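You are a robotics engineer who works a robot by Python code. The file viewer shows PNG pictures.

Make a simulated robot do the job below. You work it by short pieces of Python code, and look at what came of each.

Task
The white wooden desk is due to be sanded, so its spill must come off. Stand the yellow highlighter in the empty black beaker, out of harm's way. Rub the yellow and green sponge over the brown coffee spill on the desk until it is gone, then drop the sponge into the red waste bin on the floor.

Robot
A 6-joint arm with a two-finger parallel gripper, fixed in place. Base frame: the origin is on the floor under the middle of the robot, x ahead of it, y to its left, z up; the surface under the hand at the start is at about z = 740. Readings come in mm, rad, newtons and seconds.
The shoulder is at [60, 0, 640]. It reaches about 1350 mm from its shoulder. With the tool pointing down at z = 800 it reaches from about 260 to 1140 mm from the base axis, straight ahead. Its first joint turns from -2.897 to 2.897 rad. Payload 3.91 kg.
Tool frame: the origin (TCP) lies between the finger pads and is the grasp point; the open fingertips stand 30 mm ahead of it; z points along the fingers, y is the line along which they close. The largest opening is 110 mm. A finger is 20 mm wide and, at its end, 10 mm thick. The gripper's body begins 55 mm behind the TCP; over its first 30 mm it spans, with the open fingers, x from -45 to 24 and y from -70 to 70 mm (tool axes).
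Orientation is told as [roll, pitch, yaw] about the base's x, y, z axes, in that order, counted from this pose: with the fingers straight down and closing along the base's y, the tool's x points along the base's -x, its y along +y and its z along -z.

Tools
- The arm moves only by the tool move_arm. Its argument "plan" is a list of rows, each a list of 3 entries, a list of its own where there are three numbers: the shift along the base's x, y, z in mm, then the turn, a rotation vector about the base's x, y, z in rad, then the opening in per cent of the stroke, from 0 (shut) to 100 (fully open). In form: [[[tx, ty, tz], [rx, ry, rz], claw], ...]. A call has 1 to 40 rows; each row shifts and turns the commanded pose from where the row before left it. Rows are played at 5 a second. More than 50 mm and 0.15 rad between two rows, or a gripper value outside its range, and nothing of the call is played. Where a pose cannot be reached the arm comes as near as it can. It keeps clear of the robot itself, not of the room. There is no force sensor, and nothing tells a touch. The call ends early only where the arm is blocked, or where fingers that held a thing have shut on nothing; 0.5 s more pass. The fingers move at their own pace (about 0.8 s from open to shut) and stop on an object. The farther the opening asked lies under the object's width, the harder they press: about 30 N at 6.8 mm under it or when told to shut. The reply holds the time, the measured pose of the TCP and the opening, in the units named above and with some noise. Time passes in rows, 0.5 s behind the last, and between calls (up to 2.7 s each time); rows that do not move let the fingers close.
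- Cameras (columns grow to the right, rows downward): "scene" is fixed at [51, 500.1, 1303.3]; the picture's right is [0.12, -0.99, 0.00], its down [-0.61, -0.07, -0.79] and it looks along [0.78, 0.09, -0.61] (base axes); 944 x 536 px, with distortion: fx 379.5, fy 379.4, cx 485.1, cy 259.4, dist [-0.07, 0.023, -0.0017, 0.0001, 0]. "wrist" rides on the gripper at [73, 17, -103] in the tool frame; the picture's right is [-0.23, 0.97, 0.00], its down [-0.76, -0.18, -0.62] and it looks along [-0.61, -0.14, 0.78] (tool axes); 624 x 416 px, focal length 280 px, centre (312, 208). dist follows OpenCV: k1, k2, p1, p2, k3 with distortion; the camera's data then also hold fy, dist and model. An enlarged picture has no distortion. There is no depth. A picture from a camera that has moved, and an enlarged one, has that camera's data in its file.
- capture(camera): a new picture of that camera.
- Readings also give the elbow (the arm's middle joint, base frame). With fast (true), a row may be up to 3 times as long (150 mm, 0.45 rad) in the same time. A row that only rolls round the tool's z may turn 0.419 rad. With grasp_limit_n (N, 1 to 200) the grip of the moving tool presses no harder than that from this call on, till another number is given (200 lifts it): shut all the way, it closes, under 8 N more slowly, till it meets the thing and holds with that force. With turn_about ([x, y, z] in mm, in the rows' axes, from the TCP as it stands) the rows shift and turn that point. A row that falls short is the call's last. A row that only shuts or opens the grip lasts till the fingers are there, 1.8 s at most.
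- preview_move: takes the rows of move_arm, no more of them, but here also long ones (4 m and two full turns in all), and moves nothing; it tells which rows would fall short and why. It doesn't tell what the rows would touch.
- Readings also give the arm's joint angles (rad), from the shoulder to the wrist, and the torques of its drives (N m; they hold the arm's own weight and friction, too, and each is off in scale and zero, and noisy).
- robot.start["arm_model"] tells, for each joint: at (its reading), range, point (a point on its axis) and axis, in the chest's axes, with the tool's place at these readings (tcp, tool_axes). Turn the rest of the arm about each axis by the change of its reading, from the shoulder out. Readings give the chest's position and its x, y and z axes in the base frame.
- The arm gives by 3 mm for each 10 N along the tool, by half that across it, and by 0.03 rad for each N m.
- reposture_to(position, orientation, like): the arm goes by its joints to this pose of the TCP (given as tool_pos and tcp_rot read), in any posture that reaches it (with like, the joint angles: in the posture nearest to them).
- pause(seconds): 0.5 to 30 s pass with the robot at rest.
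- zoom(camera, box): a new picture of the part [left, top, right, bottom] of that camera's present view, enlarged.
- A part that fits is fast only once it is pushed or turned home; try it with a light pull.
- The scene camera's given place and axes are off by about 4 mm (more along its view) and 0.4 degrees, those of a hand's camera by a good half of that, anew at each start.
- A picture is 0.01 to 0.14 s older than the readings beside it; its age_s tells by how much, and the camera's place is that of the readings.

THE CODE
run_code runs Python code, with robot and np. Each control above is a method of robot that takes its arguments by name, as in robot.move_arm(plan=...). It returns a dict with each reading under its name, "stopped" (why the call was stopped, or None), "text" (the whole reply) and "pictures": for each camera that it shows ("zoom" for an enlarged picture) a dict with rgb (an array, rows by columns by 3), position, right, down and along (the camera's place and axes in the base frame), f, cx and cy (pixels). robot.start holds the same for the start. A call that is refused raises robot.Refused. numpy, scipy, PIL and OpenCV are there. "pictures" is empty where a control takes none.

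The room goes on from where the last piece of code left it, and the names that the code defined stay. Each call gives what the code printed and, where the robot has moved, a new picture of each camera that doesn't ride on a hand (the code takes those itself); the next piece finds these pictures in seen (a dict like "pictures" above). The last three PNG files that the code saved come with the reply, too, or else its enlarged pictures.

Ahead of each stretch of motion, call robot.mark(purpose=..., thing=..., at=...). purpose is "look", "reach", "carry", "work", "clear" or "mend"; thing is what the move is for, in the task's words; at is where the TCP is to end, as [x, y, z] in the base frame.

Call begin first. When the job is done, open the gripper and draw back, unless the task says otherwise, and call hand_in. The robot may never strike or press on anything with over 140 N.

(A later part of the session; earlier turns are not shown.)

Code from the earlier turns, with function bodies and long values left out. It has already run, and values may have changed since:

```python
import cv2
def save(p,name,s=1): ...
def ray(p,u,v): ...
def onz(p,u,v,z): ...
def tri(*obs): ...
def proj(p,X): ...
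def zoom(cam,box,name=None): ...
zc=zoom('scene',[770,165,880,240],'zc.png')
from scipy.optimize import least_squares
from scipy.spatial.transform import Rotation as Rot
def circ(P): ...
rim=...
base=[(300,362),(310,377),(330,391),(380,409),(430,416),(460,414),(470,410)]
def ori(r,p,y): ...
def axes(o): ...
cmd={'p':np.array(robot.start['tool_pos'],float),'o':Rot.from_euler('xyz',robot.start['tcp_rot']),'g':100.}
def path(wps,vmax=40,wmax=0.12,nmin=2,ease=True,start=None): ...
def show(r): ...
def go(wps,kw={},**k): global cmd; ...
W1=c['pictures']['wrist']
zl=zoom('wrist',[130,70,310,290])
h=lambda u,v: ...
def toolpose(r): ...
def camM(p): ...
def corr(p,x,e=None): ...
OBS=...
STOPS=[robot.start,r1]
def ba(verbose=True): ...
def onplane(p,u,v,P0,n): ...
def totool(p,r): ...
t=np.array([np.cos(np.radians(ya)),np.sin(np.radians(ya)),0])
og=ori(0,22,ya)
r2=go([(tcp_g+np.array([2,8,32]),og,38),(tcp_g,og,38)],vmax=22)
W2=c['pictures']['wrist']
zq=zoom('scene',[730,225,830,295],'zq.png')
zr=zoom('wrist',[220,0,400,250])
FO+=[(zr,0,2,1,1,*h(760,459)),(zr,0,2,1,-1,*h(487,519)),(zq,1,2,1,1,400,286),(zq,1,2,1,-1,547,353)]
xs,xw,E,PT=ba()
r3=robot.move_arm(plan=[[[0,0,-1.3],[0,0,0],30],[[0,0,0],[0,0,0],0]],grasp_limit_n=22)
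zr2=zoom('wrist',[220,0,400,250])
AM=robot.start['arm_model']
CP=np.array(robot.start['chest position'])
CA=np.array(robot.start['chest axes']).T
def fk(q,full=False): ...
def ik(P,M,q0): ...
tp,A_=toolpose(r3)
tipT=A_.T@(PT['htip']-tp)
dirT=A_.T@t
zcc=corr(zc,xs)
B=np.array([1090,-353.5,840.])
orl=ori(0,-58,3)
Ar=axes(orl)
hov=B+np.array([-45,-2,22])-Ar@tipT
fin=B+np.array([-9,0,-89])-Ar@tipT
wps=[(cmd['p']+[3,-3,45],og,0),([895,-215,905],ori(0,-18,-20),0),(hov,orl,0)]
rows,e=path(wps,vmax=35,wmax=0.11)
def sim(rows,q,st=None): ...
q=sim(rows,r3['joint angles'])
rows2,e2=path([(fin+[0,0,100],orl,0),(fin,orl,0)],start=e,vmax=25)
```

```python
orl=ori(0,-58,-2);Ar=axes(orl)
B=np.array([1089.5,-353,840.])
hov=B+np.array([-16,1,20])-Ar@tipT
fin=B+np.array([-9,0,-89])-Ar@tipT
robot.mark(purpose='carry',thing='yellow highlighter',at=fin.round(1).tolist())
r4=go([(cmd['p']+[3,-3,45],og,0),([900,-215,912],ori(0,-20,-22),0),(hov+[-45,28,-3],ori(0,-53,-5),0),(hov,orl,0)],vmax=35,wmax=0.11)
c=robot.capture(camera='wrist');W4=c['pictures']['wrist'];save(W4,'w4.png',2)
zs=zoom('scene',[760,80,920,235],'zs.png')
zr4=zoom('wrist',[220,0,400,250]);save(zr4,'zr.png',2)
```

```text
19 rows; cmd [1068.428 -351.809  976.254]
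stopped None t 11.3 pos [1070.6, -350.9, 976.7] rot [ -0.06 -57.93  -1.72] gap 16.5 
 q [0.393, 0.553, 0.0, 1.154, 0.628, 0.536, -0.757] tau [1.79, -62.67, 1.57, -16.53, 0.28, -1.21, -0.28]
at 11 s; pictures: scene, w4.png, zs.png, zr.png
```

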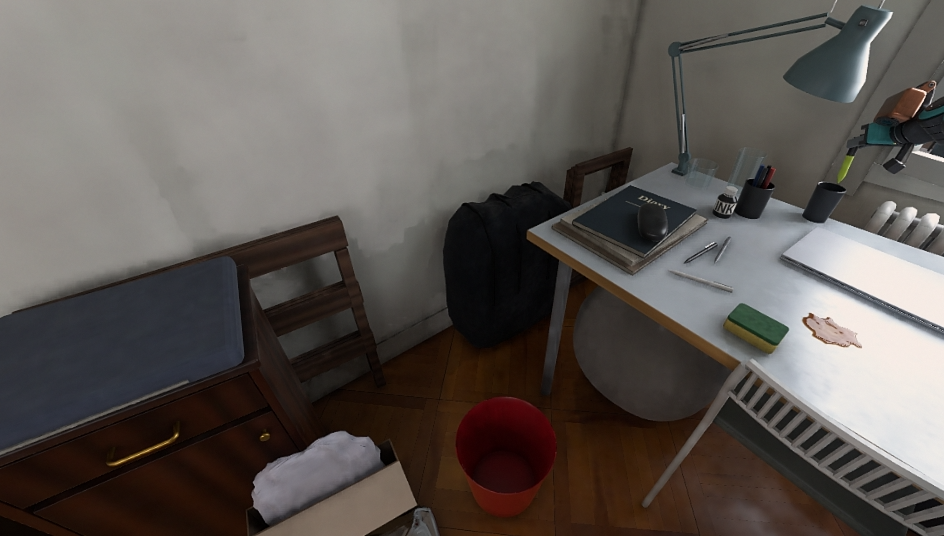

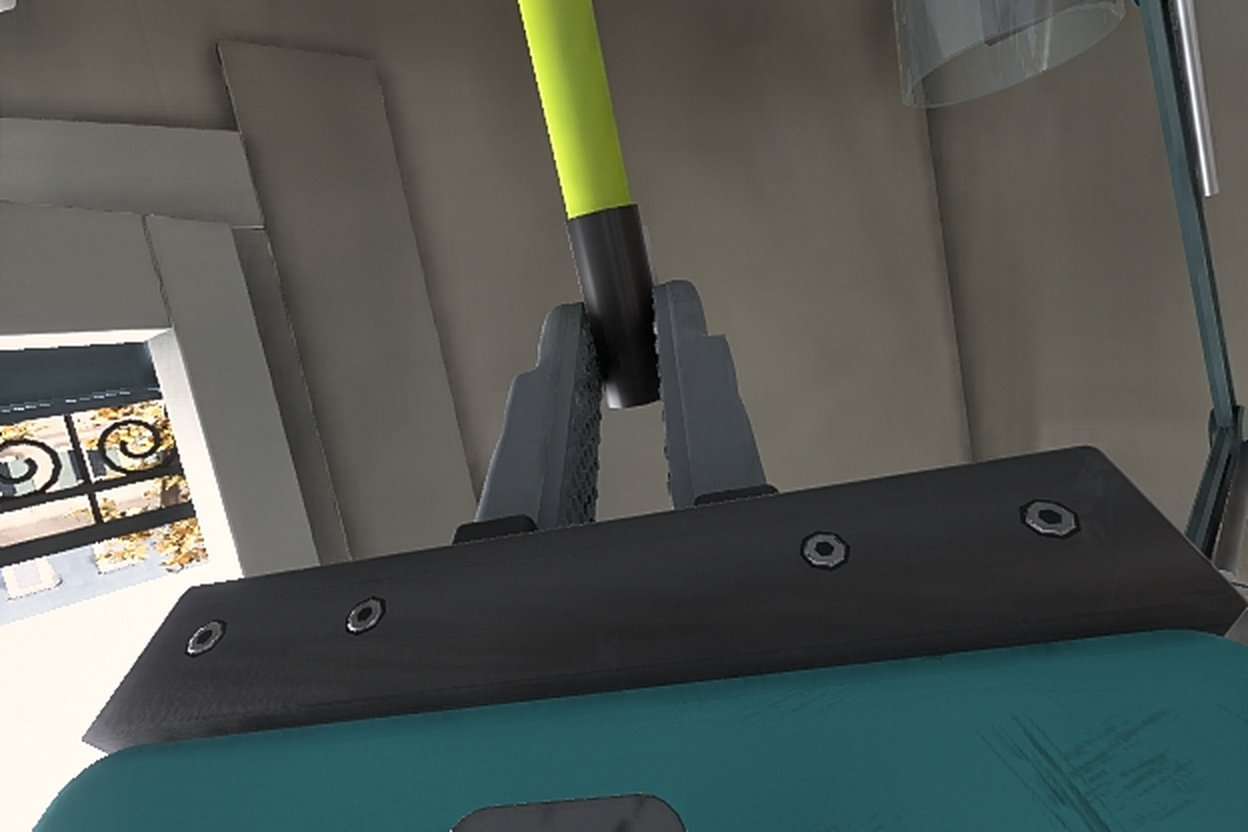

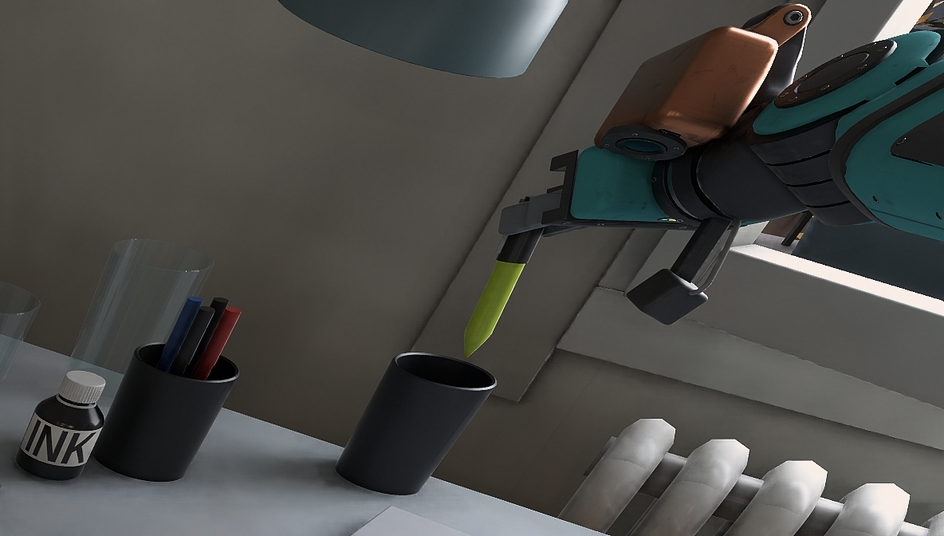

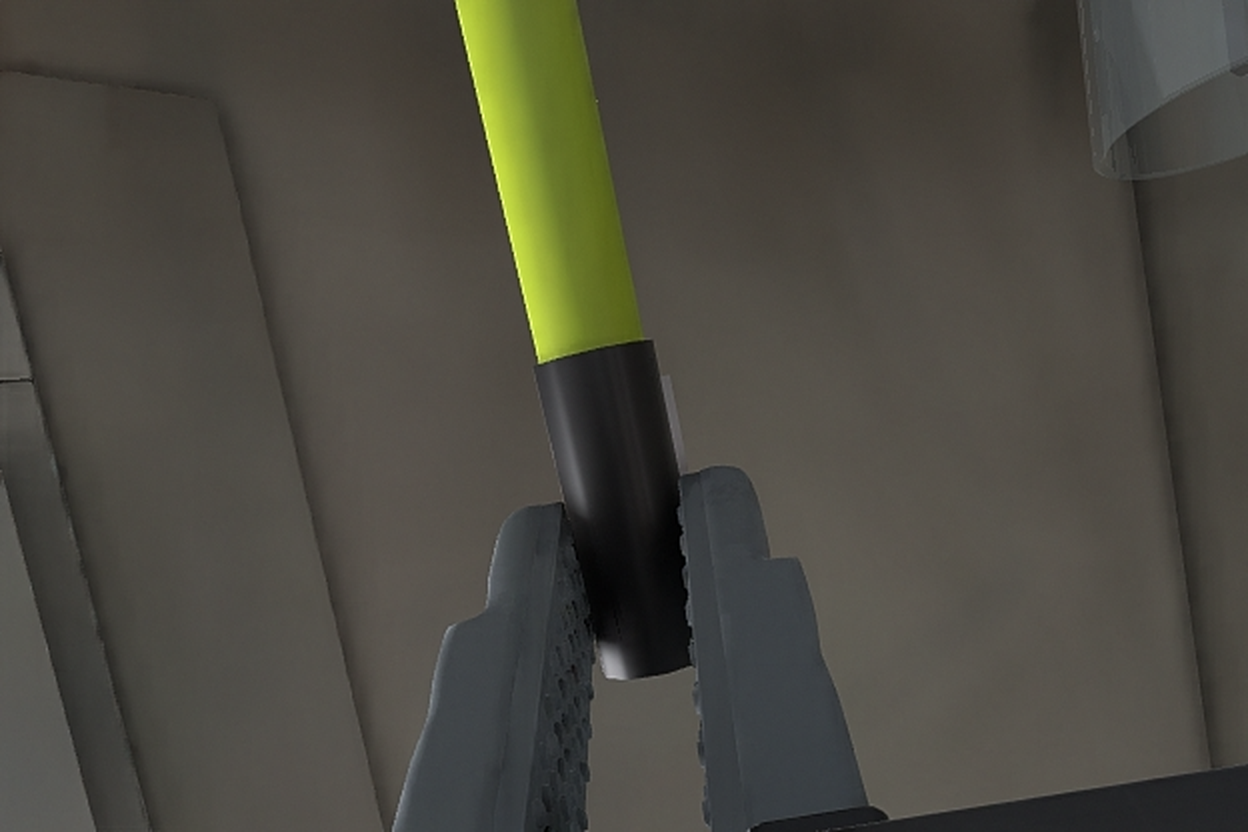

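```python
tp,A_=toolpose(r4);X=tp+A_@tipT;pr=proj(corr(zs,xs),X);print(X,pr,proj(corr(zs,xs),B),zs['f'])
assert np.linalg.norm(pr-[467,357])<8
cmd['p']=cmd['p']+[1.5,0.5,0.3]
r5=go([(fin+[0,0,85],orl,0),(fin,orl,0)],vmax=22)
c=robot.capture(camera='wrist');W5=c['pictures']['wrist'];save(W5,'w5.png',2)
zs5=zoom('scene',[780,140,900,235],'zs.png')
```

```text
[1075.521 -351.128  860.439] [467.979 354.773] [444.695 370.35 ] 1246.6
7 rows; cmd [1075.428 -352.809  867.254]
stopped None t 13.1 pos [1076.1, -351.6, 868.3] rot [ -0.06 -57.93  -1.72] gap 16.5 
 q [0.391, 0.593, 0.0, 1.288, 0.857, 0.405, -1.012] tau [2.82, -64.27, 1.52, -15.98, 0.45, -0.76, -0.5]
at 13 s; pictures: scene, w5.png, zs.png
```

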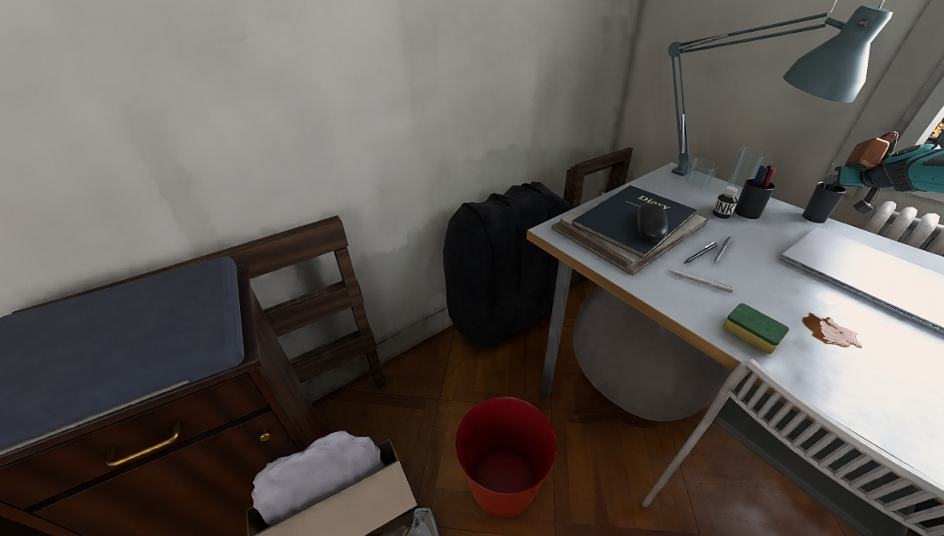

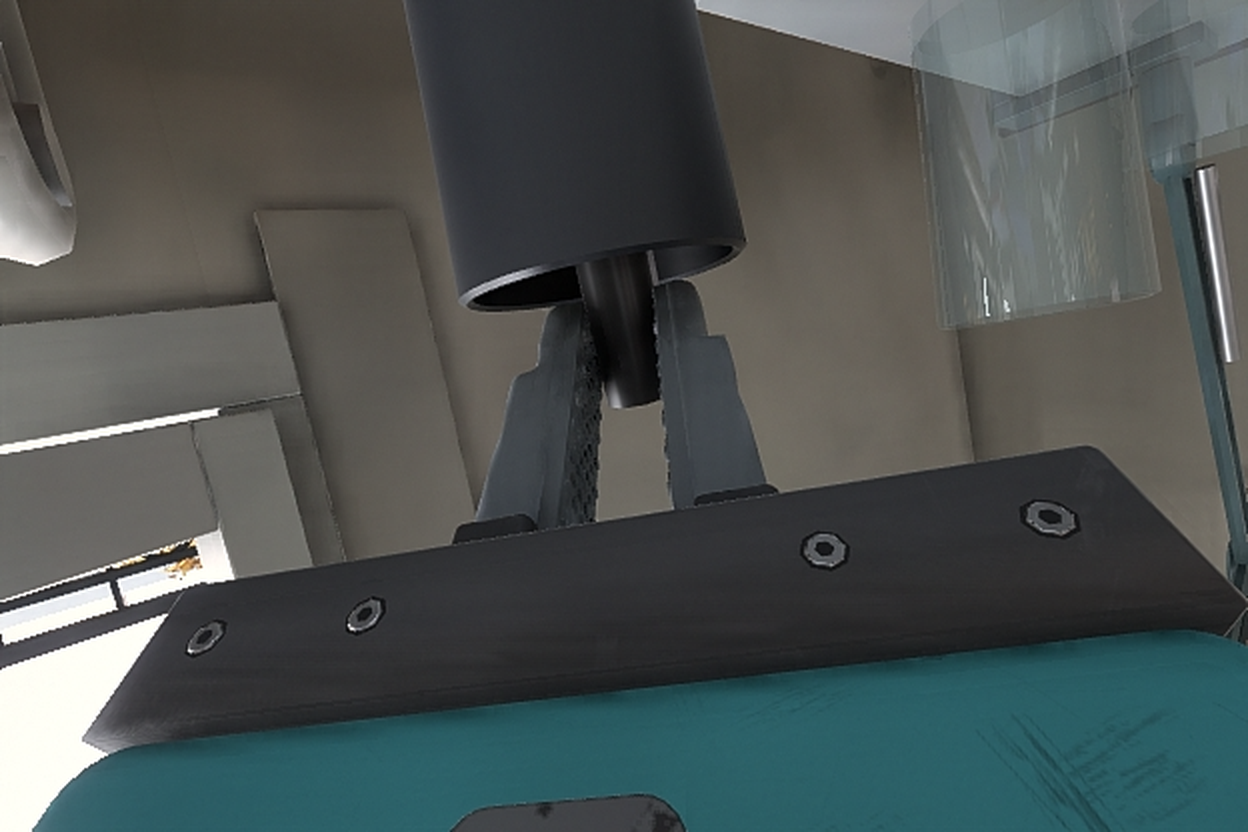

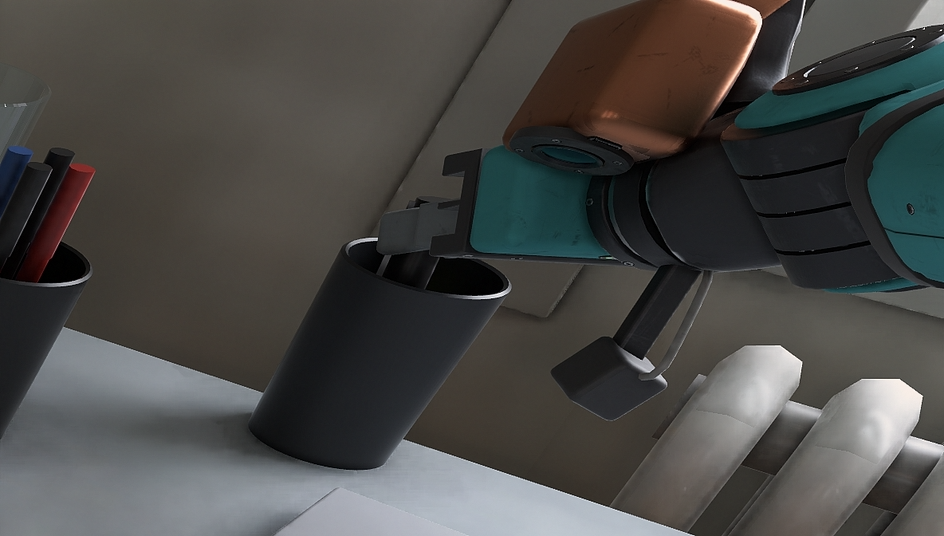

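```python
W5c=corr(W5,xw)
rimw=[(460,301),(480,286),(520,272),(570,259),(640,246),(700,237),(735,235),(746,242),(730,261),(700,274),(540,307),(490,311)]
def f(x):
    th=np.linspace(0,2*np.pi,1440);C=np.c_[x[0]+x[3]*np.cos(th),x[1]+x[3]*np.sin(th),np.full_like(th,x[2])]
    out=[]
    for p,pts in ((W5c,[h(*a) for a in rimw]),(zcc,rim)):
        d=C-p['position'];uv=np.c_[p['cx']+p['f']*(d@p['right'])/(d@p['along']),p['cy']+p['f']*(d@p['down'])/(d@p['along'])]
        out+=[cv2.pointPolygonTest(uv.astype('float32'),(float(a),float(b)),True) for a,b in pts]
    return np.array(out)
s=least_squares(f,[1089.5,-353,840,33.6],diff_step=1e-4);print(s.x,s.fun.round(1))
tp,A_=toolpose(r5);print('tip',tp+A_@tipT,'corner',tp+A_@[10,0,30])
zt=zoom('scene',[710,292,805,365],'zt.png')
zu=zoom('scene',[785,298,880,362],'zu.png')
```

```text
[1090.158 -353.664  839.572   33.864] [-3.3 -1.  -0.2  0.2  0.7 -0.2 -1.5 -0.1 -1.2 -1.8 -1.  -1.6  0.7 -0.6
 -0.9  0.1  0.7  2.   2.1  0.2 -0.9 -0.5  0.7  1.3]
tip [1081.021 -351.828  752.039] corner [1096.201 -352.233  843.896]
at 13 s; pictures: zt.png, zu.png
```

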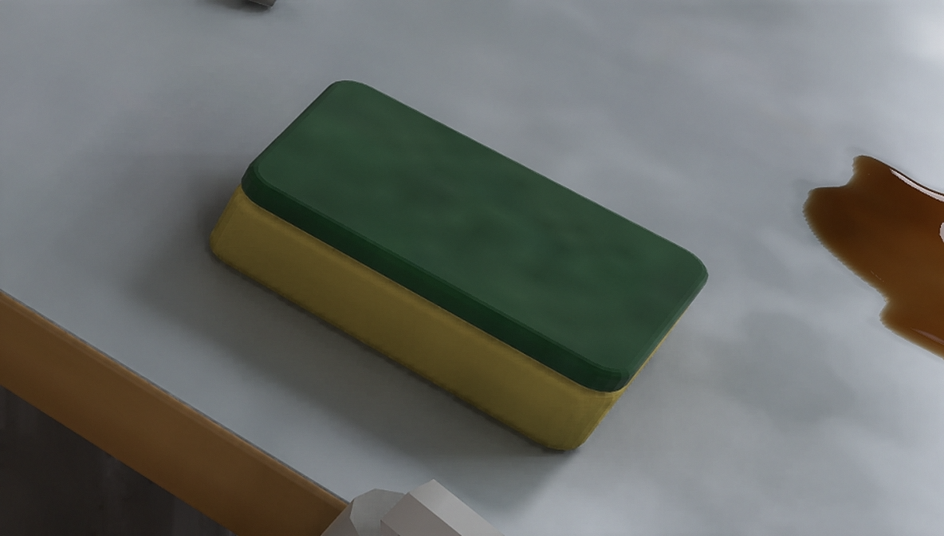

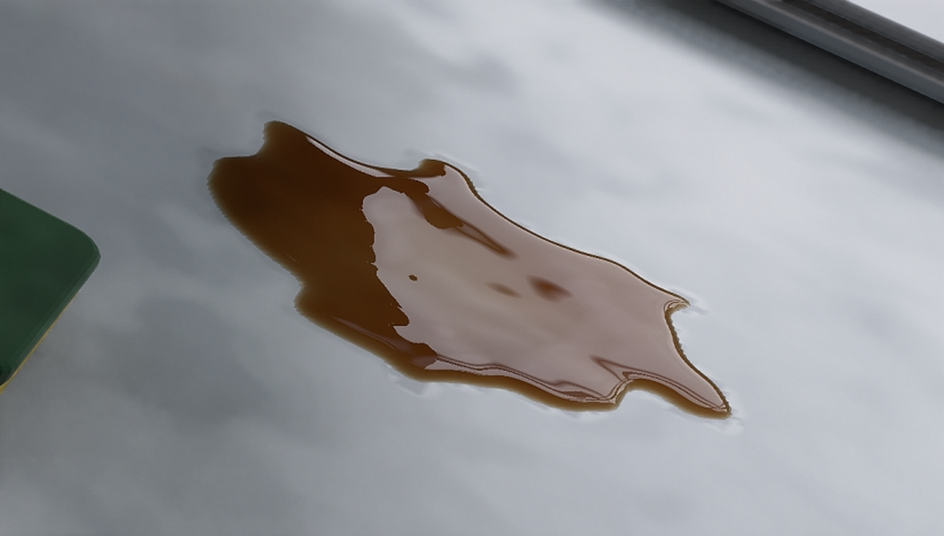

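```python
ztc=corr(zt,xs);zuc=corr(zu,xs);ZD=738.5
U=np.array([np.cos(np.radians(46.5)),np.sin(np.radians(46.5)),0]);V=np.array([U[1],-U[0],0])
uv=lambda P:np.array([P@U,P@V]).round(1)
print('bottom edge',[uv(onz(ztc,a,b,ZD+1)) for a,b in [(220,261),(545,446)]])
for hh in (30,33,36): print(hh,[uv(onz(ztc,a,b,ZD+hh)) for a,b in [(265,185),(595,368),(258,156),(325,87),(365,86),(690,252),(705,285),(635,367)]])
SP=np.array([onz(zuc,a,b,ZD+.5) for a,b in [(208,182),(216,159),(268,122),(435,159),(610,260),(690,302),(731,412),(600,410),(420,380),(296,305)]])
print([uv(p) for p in SP])
print('desk edge',uv(onz(ztc,0,290,ZD)),uv(onz(ztc,348,502,ZD)))
r6=robot.move_arm(plan=[[[-1.5,-1,-3.5],[0,0,0],0],[[-0.5,-0.3,-1.8],[0,0,0],0]]);cmd['p']=cmd['p']+[-2,-1.3,-5.3];show(r6)
out=cmd['p']+np.array([-55,3,55])
robot.mark(purpose='clear',thing='yellow highlighter',at=out.round(1).tolist())
cmd['g']=25.
rows,e=path([(cmd['p']+[-12,0,22],orl,27),(out,orl,40)],vmax=25)
r7=robot.move_arm(plan=[[[0,0,0],[0,0,0],25],[[0,0,0],[0,0,0],25]]+rows);cmd=e;show(r7)
c=robot.capture(camera='wrist');W7=c['pictures']['wrist'];save(W7,'w7.png',2)
zs7=zoom('scene',[770,165,880,240],'zs.png')
```

```text
bottom edge [array([480.1, 382.1]), array([396.8, 381.4])]
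30 [array([480.2, 385.1]), array([398. , 383.3]), array([486.3, 395.1]), array([485.9, 438.3]), array([478.6, 447.5]), array([396.3, 447. ]), array([389.6, 436.8]), array([391.5, 391.6])]
33 [array([479.8, 381.2]), array([398. , 379.5]), array([485.8, 391.1]), array([485.4, 434.1]), array([478.2, 443.3]), array([396.3, 442.8]), array([389.7, 432.7]), array([391.5, 387.7])]
36 [array([479.3, 377.3]), array([397.9, 375.6]), array([485.3, 387.2]), array([484.9, 430. ]), array([477.7, 439.1]), array([396.3, 438.6]), array([389.7, 428.5]), array([391.6, 383.8])]
[array([381.1, 531.8]), array([382.4, 542.7]), array([378.1, 568.3]), array([346.3, 585.7]), array([308.6, 577.7]), array([292.5, 575.8]), array([277.9, 540.9]), array([297.8, 518.1]), array([327.6, 496.3]), array([353.8, 501. ])]
desk edge [515.  325.1] [422.6 323.9]
stopped None t 13.9 pos [1072.0, -354.2, 862.6] rot [  0.06 -58.21  -1.83] gap 16.5 
 q [0.394, 0.592, 0.0, 1.304, 0.897, 0.396, -1.054] tau [1.97, -61.22, 1.91, -14.34, 0.06, -0.53, -0.19]
stopped None t 16.9 pos [1016.5, -352.0, 916.1] rot [  0.34 -58.21  -2.18] gap 42.3 
 q [0.417, 0.476, 0.0, 1.391, 0.869, 0.435, -1.03] tau [1.42, -58.56, 1.78, -15.65, 0.19, -0.88, -0.25]
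at 17 s; pictures: scene, w7.png, zs.png
```

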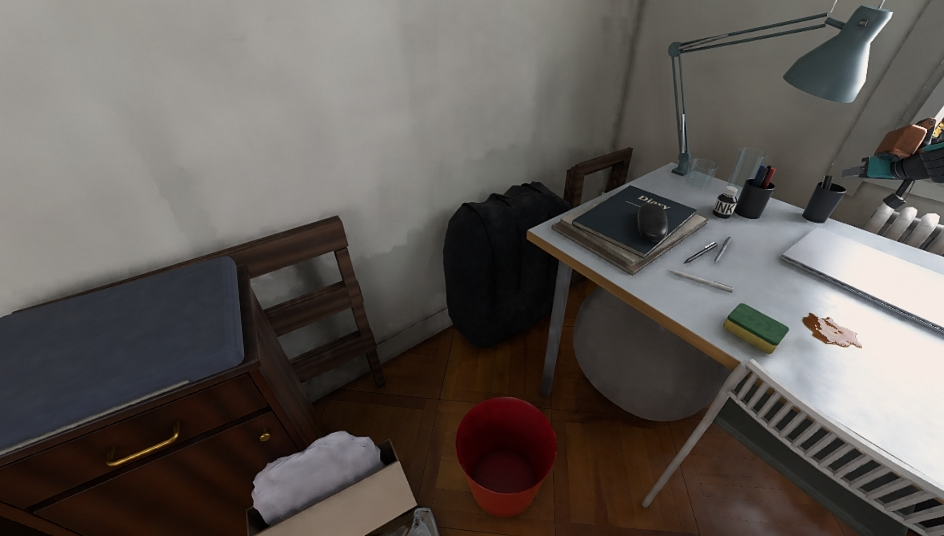

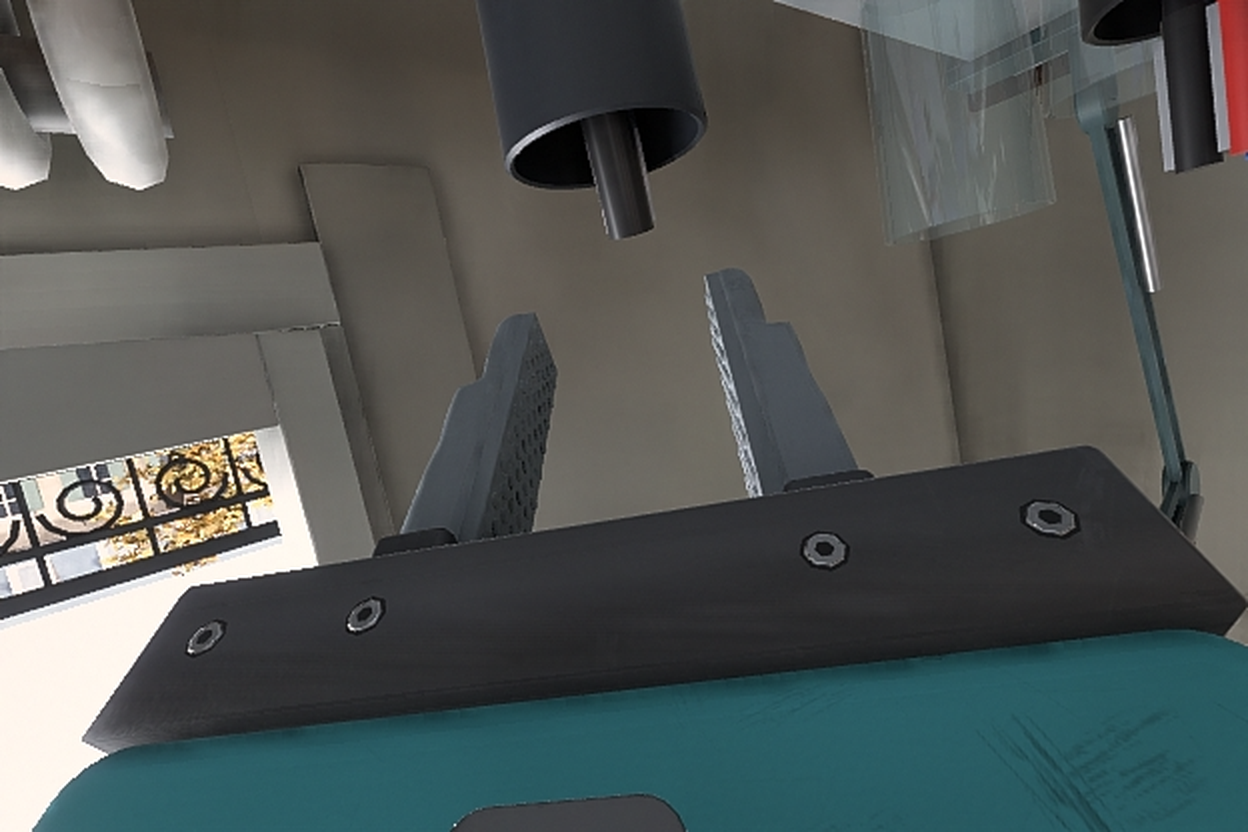

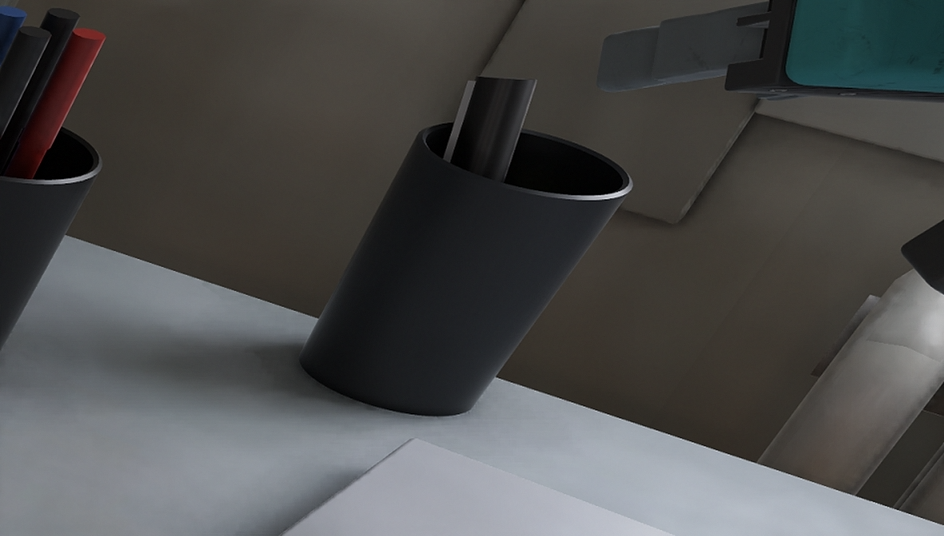

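```python
SC=438*U+412.5*V;osp=ori(0,0,46.3)
gs=SC+[0,0,ZD+11+30]
wps=[([800,-190,895],ori(0,-25,22),65),(gs+[0,0,55],osp,80)]
rows,e=path(wps,vmax=40);print(robot.preview_move(plan=rows)['text'])
robot.mark(purpose='reach',thing='yellow and green sponge',at=gs.round(1).tolist())
r8=go(wps,vmax=40)
c=robot.capture(camera='wrist');W8=c['pictures']['wrist'];save(W8,'w8.png',2)
zv=zoom('scene',[700,260,880,380],'zv.png')
W8c=corr(W8,xw)
print([(2*proj(W8c,u*U+v*V+[0,0,ZD+32])).round() for u in (390,486) for v in (381,444)])
```

```text
every row is in reach
17 rows; cmd [600.716  33.768 834.5  ]
stopped None t 21.6 pos [599.1, 33.6, 833.0] rot [ 0.17 -0.4  46.18] gap 87.4 
 q [-0.061, -0.038, 0.0, 2.054, 0.007, 1.121, -0.747] tau [2.08, -23.85, 1.36, -13.51, -0.11, -0.4, -0.46]
[array([695.,  75.]), array([460., 140.]), array([738., 380.]), array([567., 414.])]
at 22 s; pictures: scene, w8.png, zv.png
```

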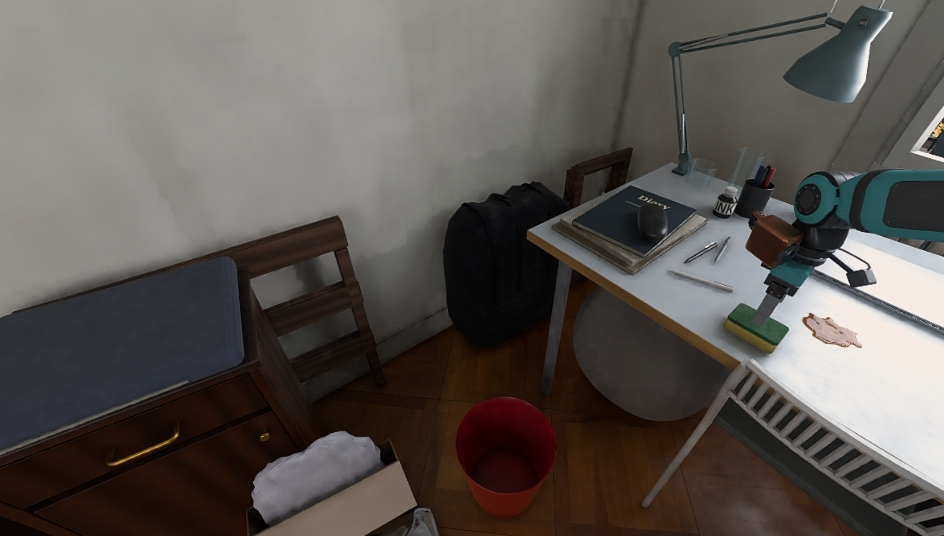

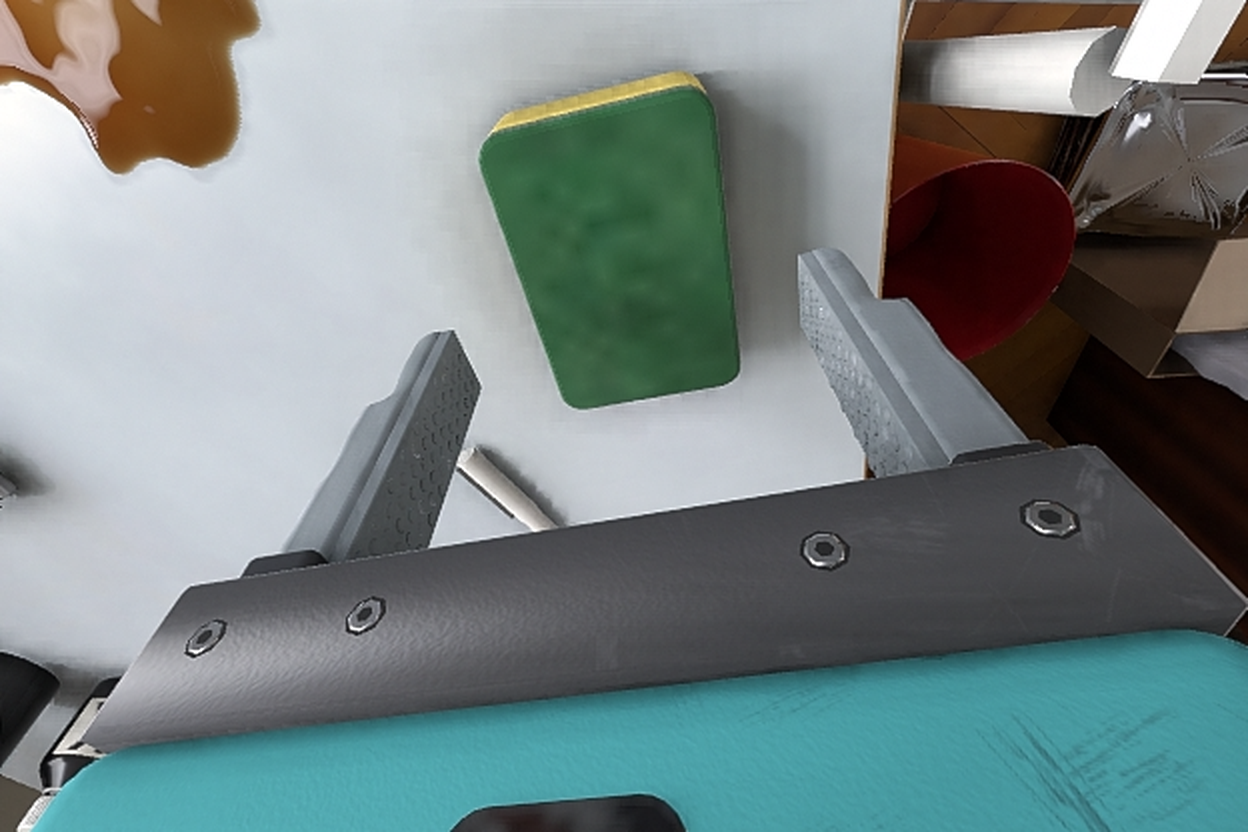

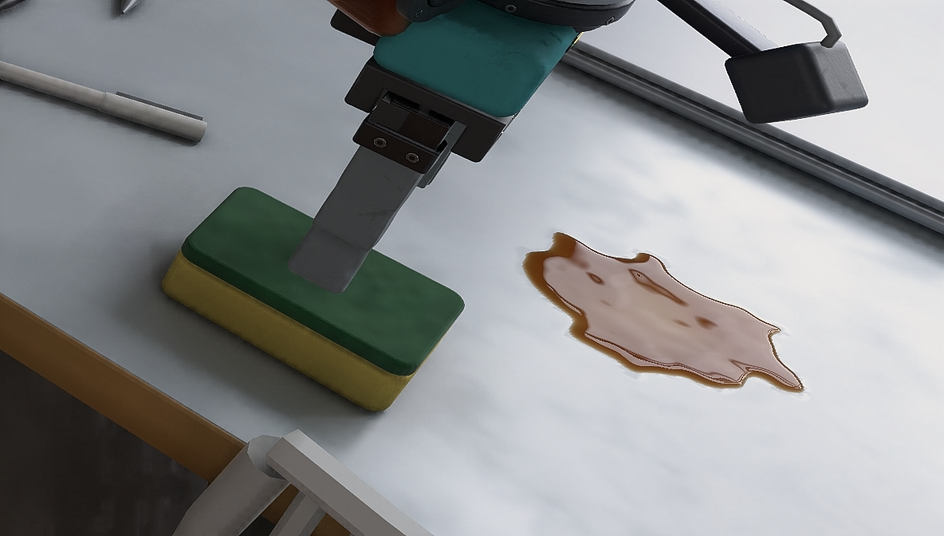

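```python
for hh in (30,33,36): print(hh,[uv(onz(W8c,*h(a,b),ZD+hh)) for a,b in [(718,125),(739,365),(725,385),(590,409),(561,395),(481,165),(505,133),(680,88)]])
print('bottom',[uv(onz(W8c,*h(a,b),ZD+1)) for a,b in [(515,111),(675,71)]])
print('spill',uv(onz(W8c,*h(120,173),ZD)),uv(PT['sp2']),tri((W8c,*h(120,173)),(zuc,268,122)),tri((W8c,*h(120,173)),(corr(W1,xw),*h(102,174))))
print('edge',uv(onz(W8c,*h(899,0),ZD)),uv(onz(W8c,*h(879,290),ZD)))
ch=tri((W8c,*h(1112,76)),(corr(zv,xs),298,429));print('chair',ch,uv(ch[0]))
tp,A_=toolpose(r8);print(uv(tp),uv(W8['position']-A_@[73,17,-103]),W8['position']-A_@[73,17,-103],A_.T@W8['along'])
print('bin',circ([onz(W8c,*h(a,b),280) for a,b in [(895,203),(940,171),(1000,159),(1050,177),(1075,225),(1060,280),(1010,335),(965,360)]]))
```

```text
30 [array([402.9, 376.8]), array([480.8, 379.7]), array([488.3, 385.6]), array([487.1, 435.9]), array([478.3, 444.4]), array([397.4, 441.7]), array([391.4, 432.3]), array([392.1, 385.1])]
33 [array([402.2, 377.1]), array([478.7, 380. ]), array([486. , 385.8]), array([484.9, 435.1]), array([476.2, 443.5]), array([396.8, 440.8]), array([390.9, 431.6]), array([391.6, 385.3])]
36 [array([401.5, 377.4]), array([476.6, 380.3]), array([483.8, 385.9]), array([482.6, 434.4]), array([474.1, 442.6]), array([396.2, 440. ]), array([390.4, 431. ]), array([391.1, 385.4])]
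bottom [array([391.1, 433.8]), array([392.3, 384.1])]
spill [377.8 565.8] [377.  569.4] (array([ 667.6, -112.7,  743.1]), [0.4, 0.4]) (array([ 671.6, -117.5,  737.5]), [1.3, 1.3])
edge [390.5 320.1] [480.9 321.8]
chair (array([493.4,  96.6, 787.8]), [0.3, 0.3]) [409.7 291.4]
[436.8 411.4] [435.7 410.9] [597.986  33.234 831.863] [-0.606 -0.141  0.783]
bin (array([568.015, 509.32 ]), np.float64(138.19445774610656), np.float64(1.3407167711875714))
at 22 s; pictures: none, as the robot has not moved
```

```python
cmd['p']=np.array([599.0,33.5,833.2])
osp=ori(0,0.2,45.3)
gs=438.3*U+410.8*V+[0,0,781]
rows,e=path([(gs,osp,76)],vmax=22)
r9=robot.move_arm(plan=rows+[[[0,0,0],[0,0,0],0]],grasp_limit_n=28);cmd=e;cmd['g']=0.;show(r9)
c=robot.capture(camera='wrist');W9=c['pictures']['wrist'];save(W9,'w9.png',2)
zv9=zoom('scene',[700,260,880,380],'zv.png')
```

```text
stopped None t 24.9 pos [601.2, 35.2, 784.2] rot [-0.06  0.23 45.26] gap 20.1 
 q [-0.068, 0.002, 0.0, 2.11, -0.005, 1.03, -0.721] tau [1.31, -22.96, 2.27, -12.01, -0.16, -0.21, -0.35]
at 25 s; pictures: scene, w9.png, zv.png
```

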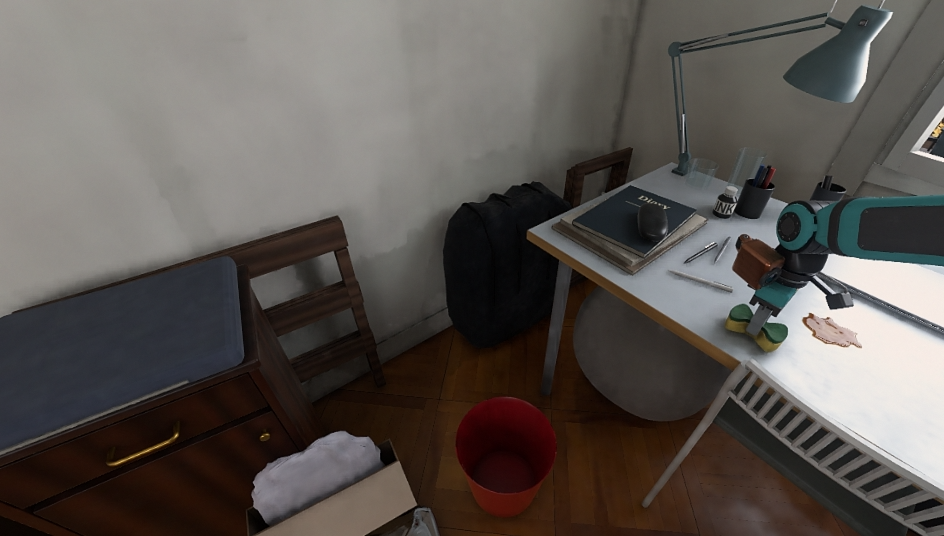

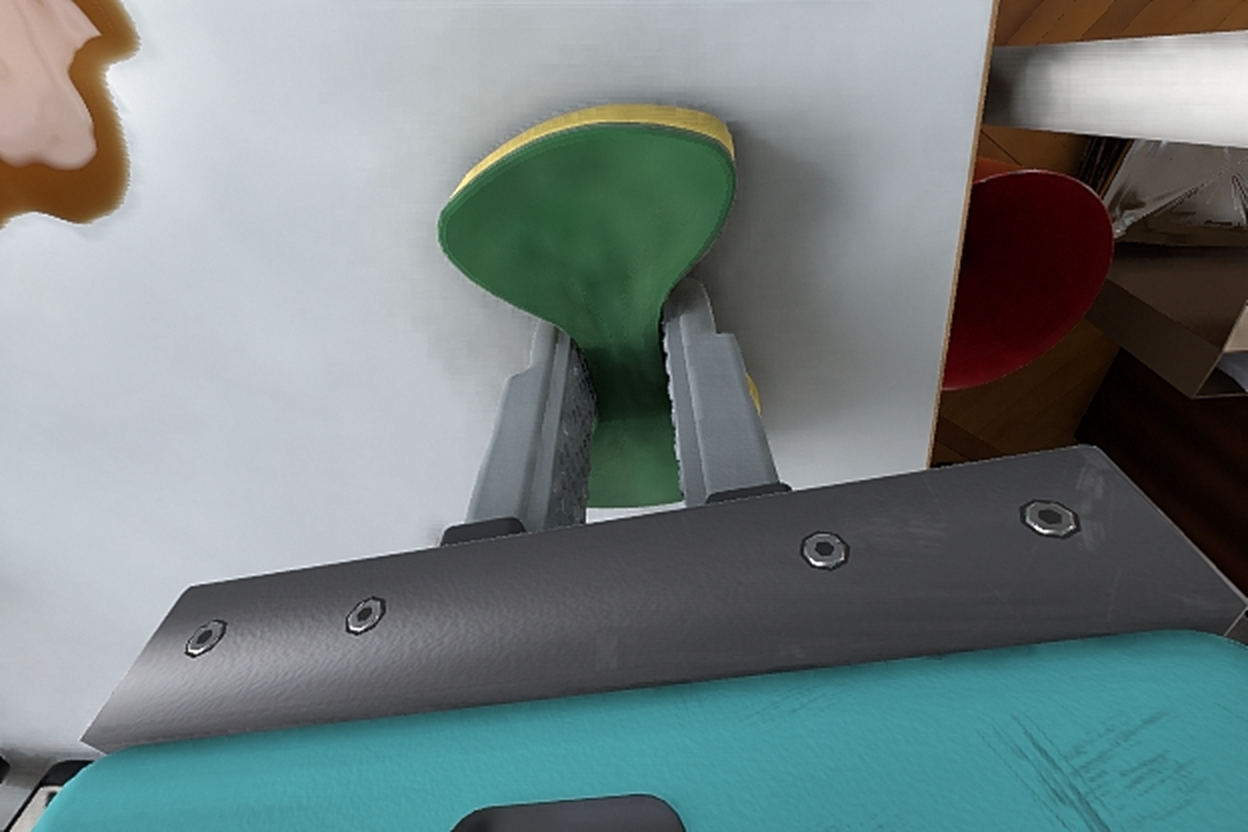

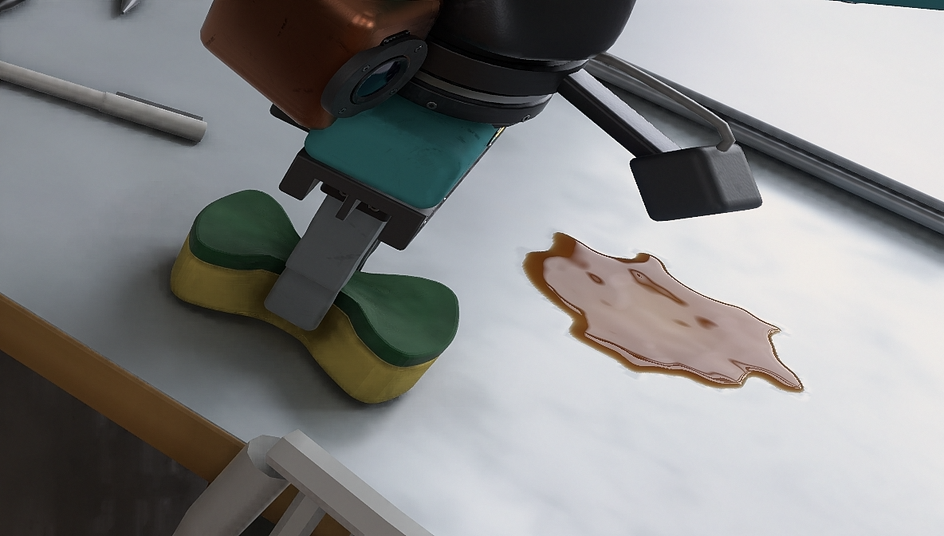

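```python
tp,A_=toolpose(r9);print(W9['position']-A_@[73,17,-103])
P=lambda u,v,z:u*U+v*V+np.array([0,0,z])
robot.mark(purpose='carry',thing='yellow and green sponge',at=P(392,520,775).round(1).tolist())
r10=go([(P(432,425,799),osp,0),(P(398,505,797),osp,0),(P(392,520,775),osp,0)],vmax=25)
c=robot.capture(camera='wrist');W10=c['pictures']['wrist'];save(W10,'w10.png',2)
tp,A_=toolpose(r10);print(W10['position']-A_@[73,17,-103])
zv10=zoom('scene',[740,270,900,380],'zv.png')
```

```text
[601.04   35.225 781.626]
8 rows; cmd [647.03  -73.598 775.   ]
stopped None t 27.1 pos [648.0, -71.8, 779.2] rot [ 0.4   0.23 45.21] gap 20.1 
 q [0.124, 0.086, 0.0, 2.023, 0.0, 1.038, -0.915] tau [3.6, -24.29, 1.57, -9.24, -1.07, -0.92, -0.39]
[646.094 -72.358 777.692]
at 27 s; pictures: scene, w10.png, zv.png
```

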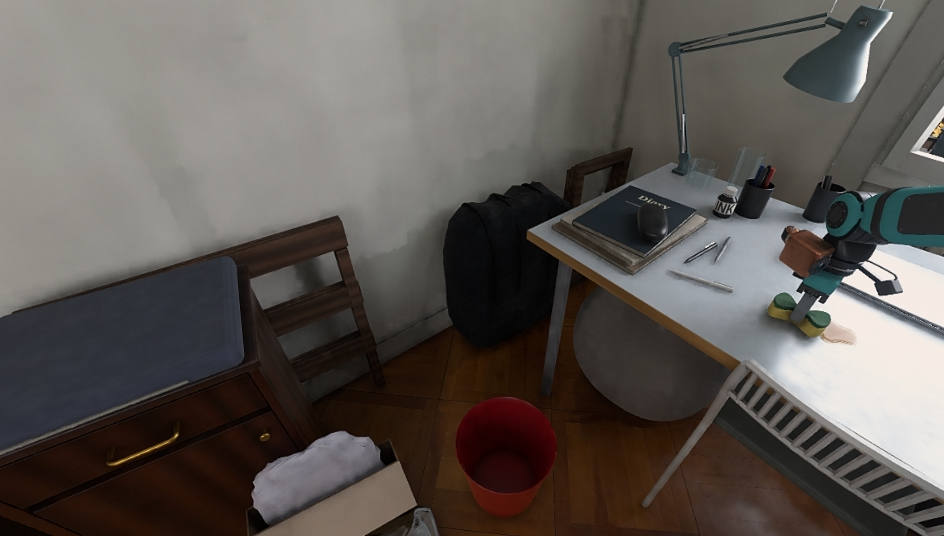

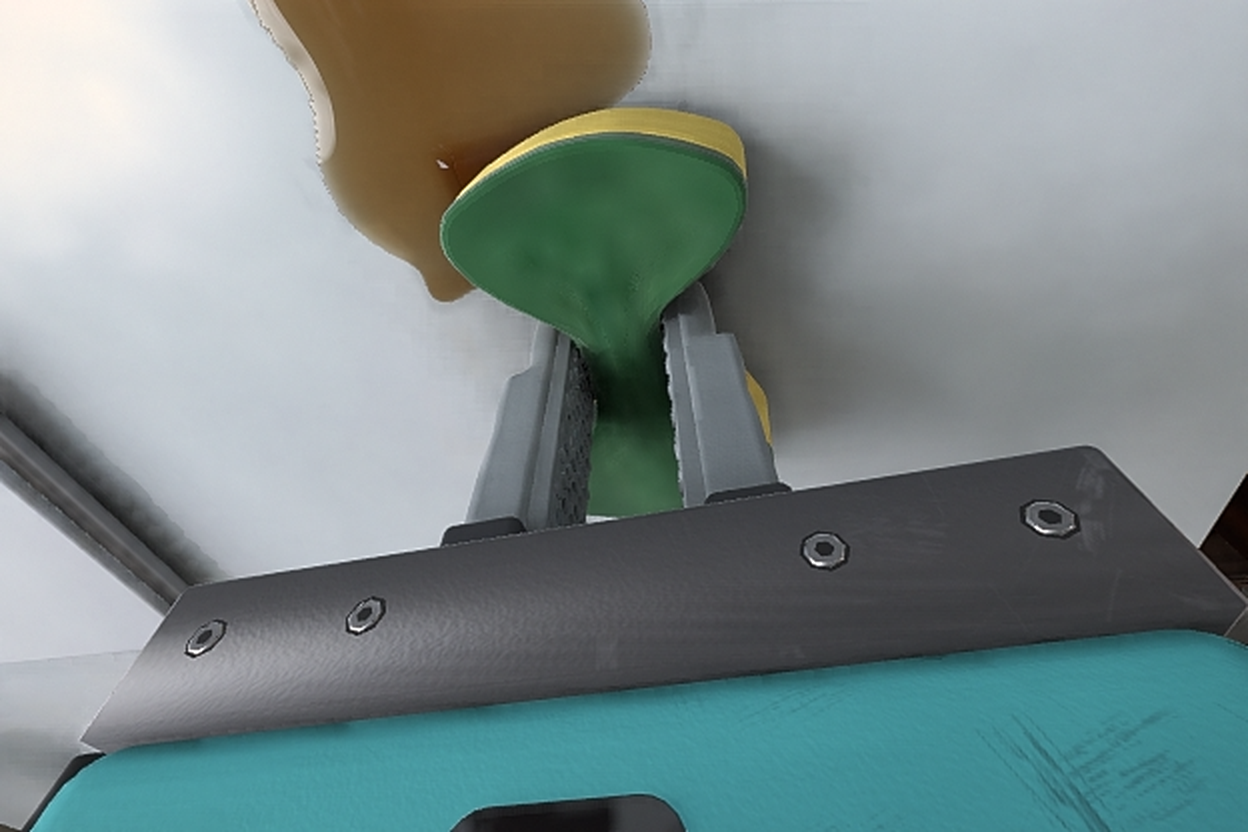

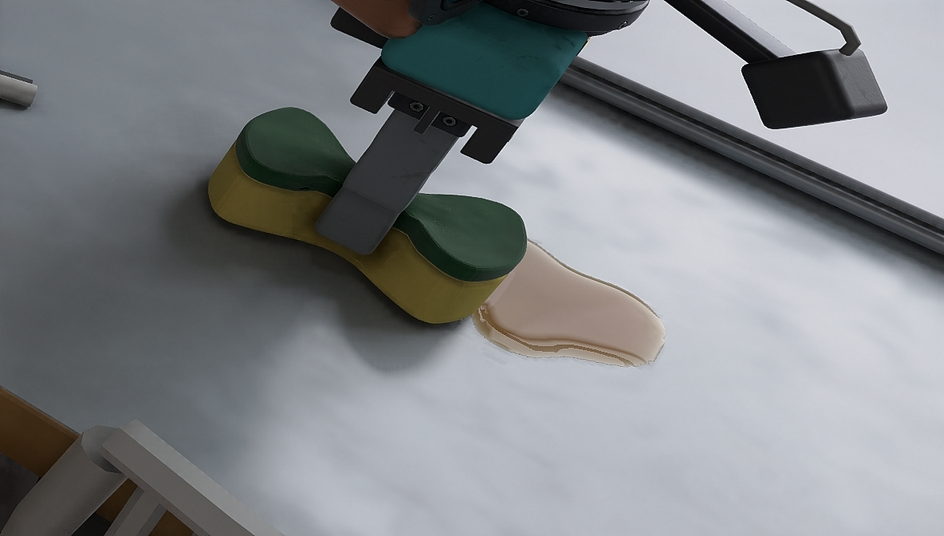

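```python
zw=775
wps=[(P(u,v,zw),osp,0) for u,v in [(295,518),(275,540),(295,564),(385,564),(398,541),(380,516),(295,516),(275,540),(295,560),(420,550)]]
robot.mark(purpose='work',thing='brown coffee spill',at=wps[-1][0].round(1).tolist())
r11=go(wps,vmax=18)
c=robot.capture(camera='wrist');W11=c['pictures']['wrist'];save(W11,'w11.png',2)
zv11=zoom('scene',[740,270,900,380],'zv.png')
```

```text
35 rows; cmd [688.065 -73.938 775.   ]
stopped None t 34.7 pos [687.7, -75.6, 779.2] rot [-0.17  0.46 45.21] gap 19.7 
 q [0.117, 0.147, 0.0, 1.946, -0.012, 1.049, -0.901] tau [-1.94, -28.84, 1.11, -10.76, 1.09, -0.36, -0.3]
at 35 s; pictures: scene, w11.png, zv.png
```

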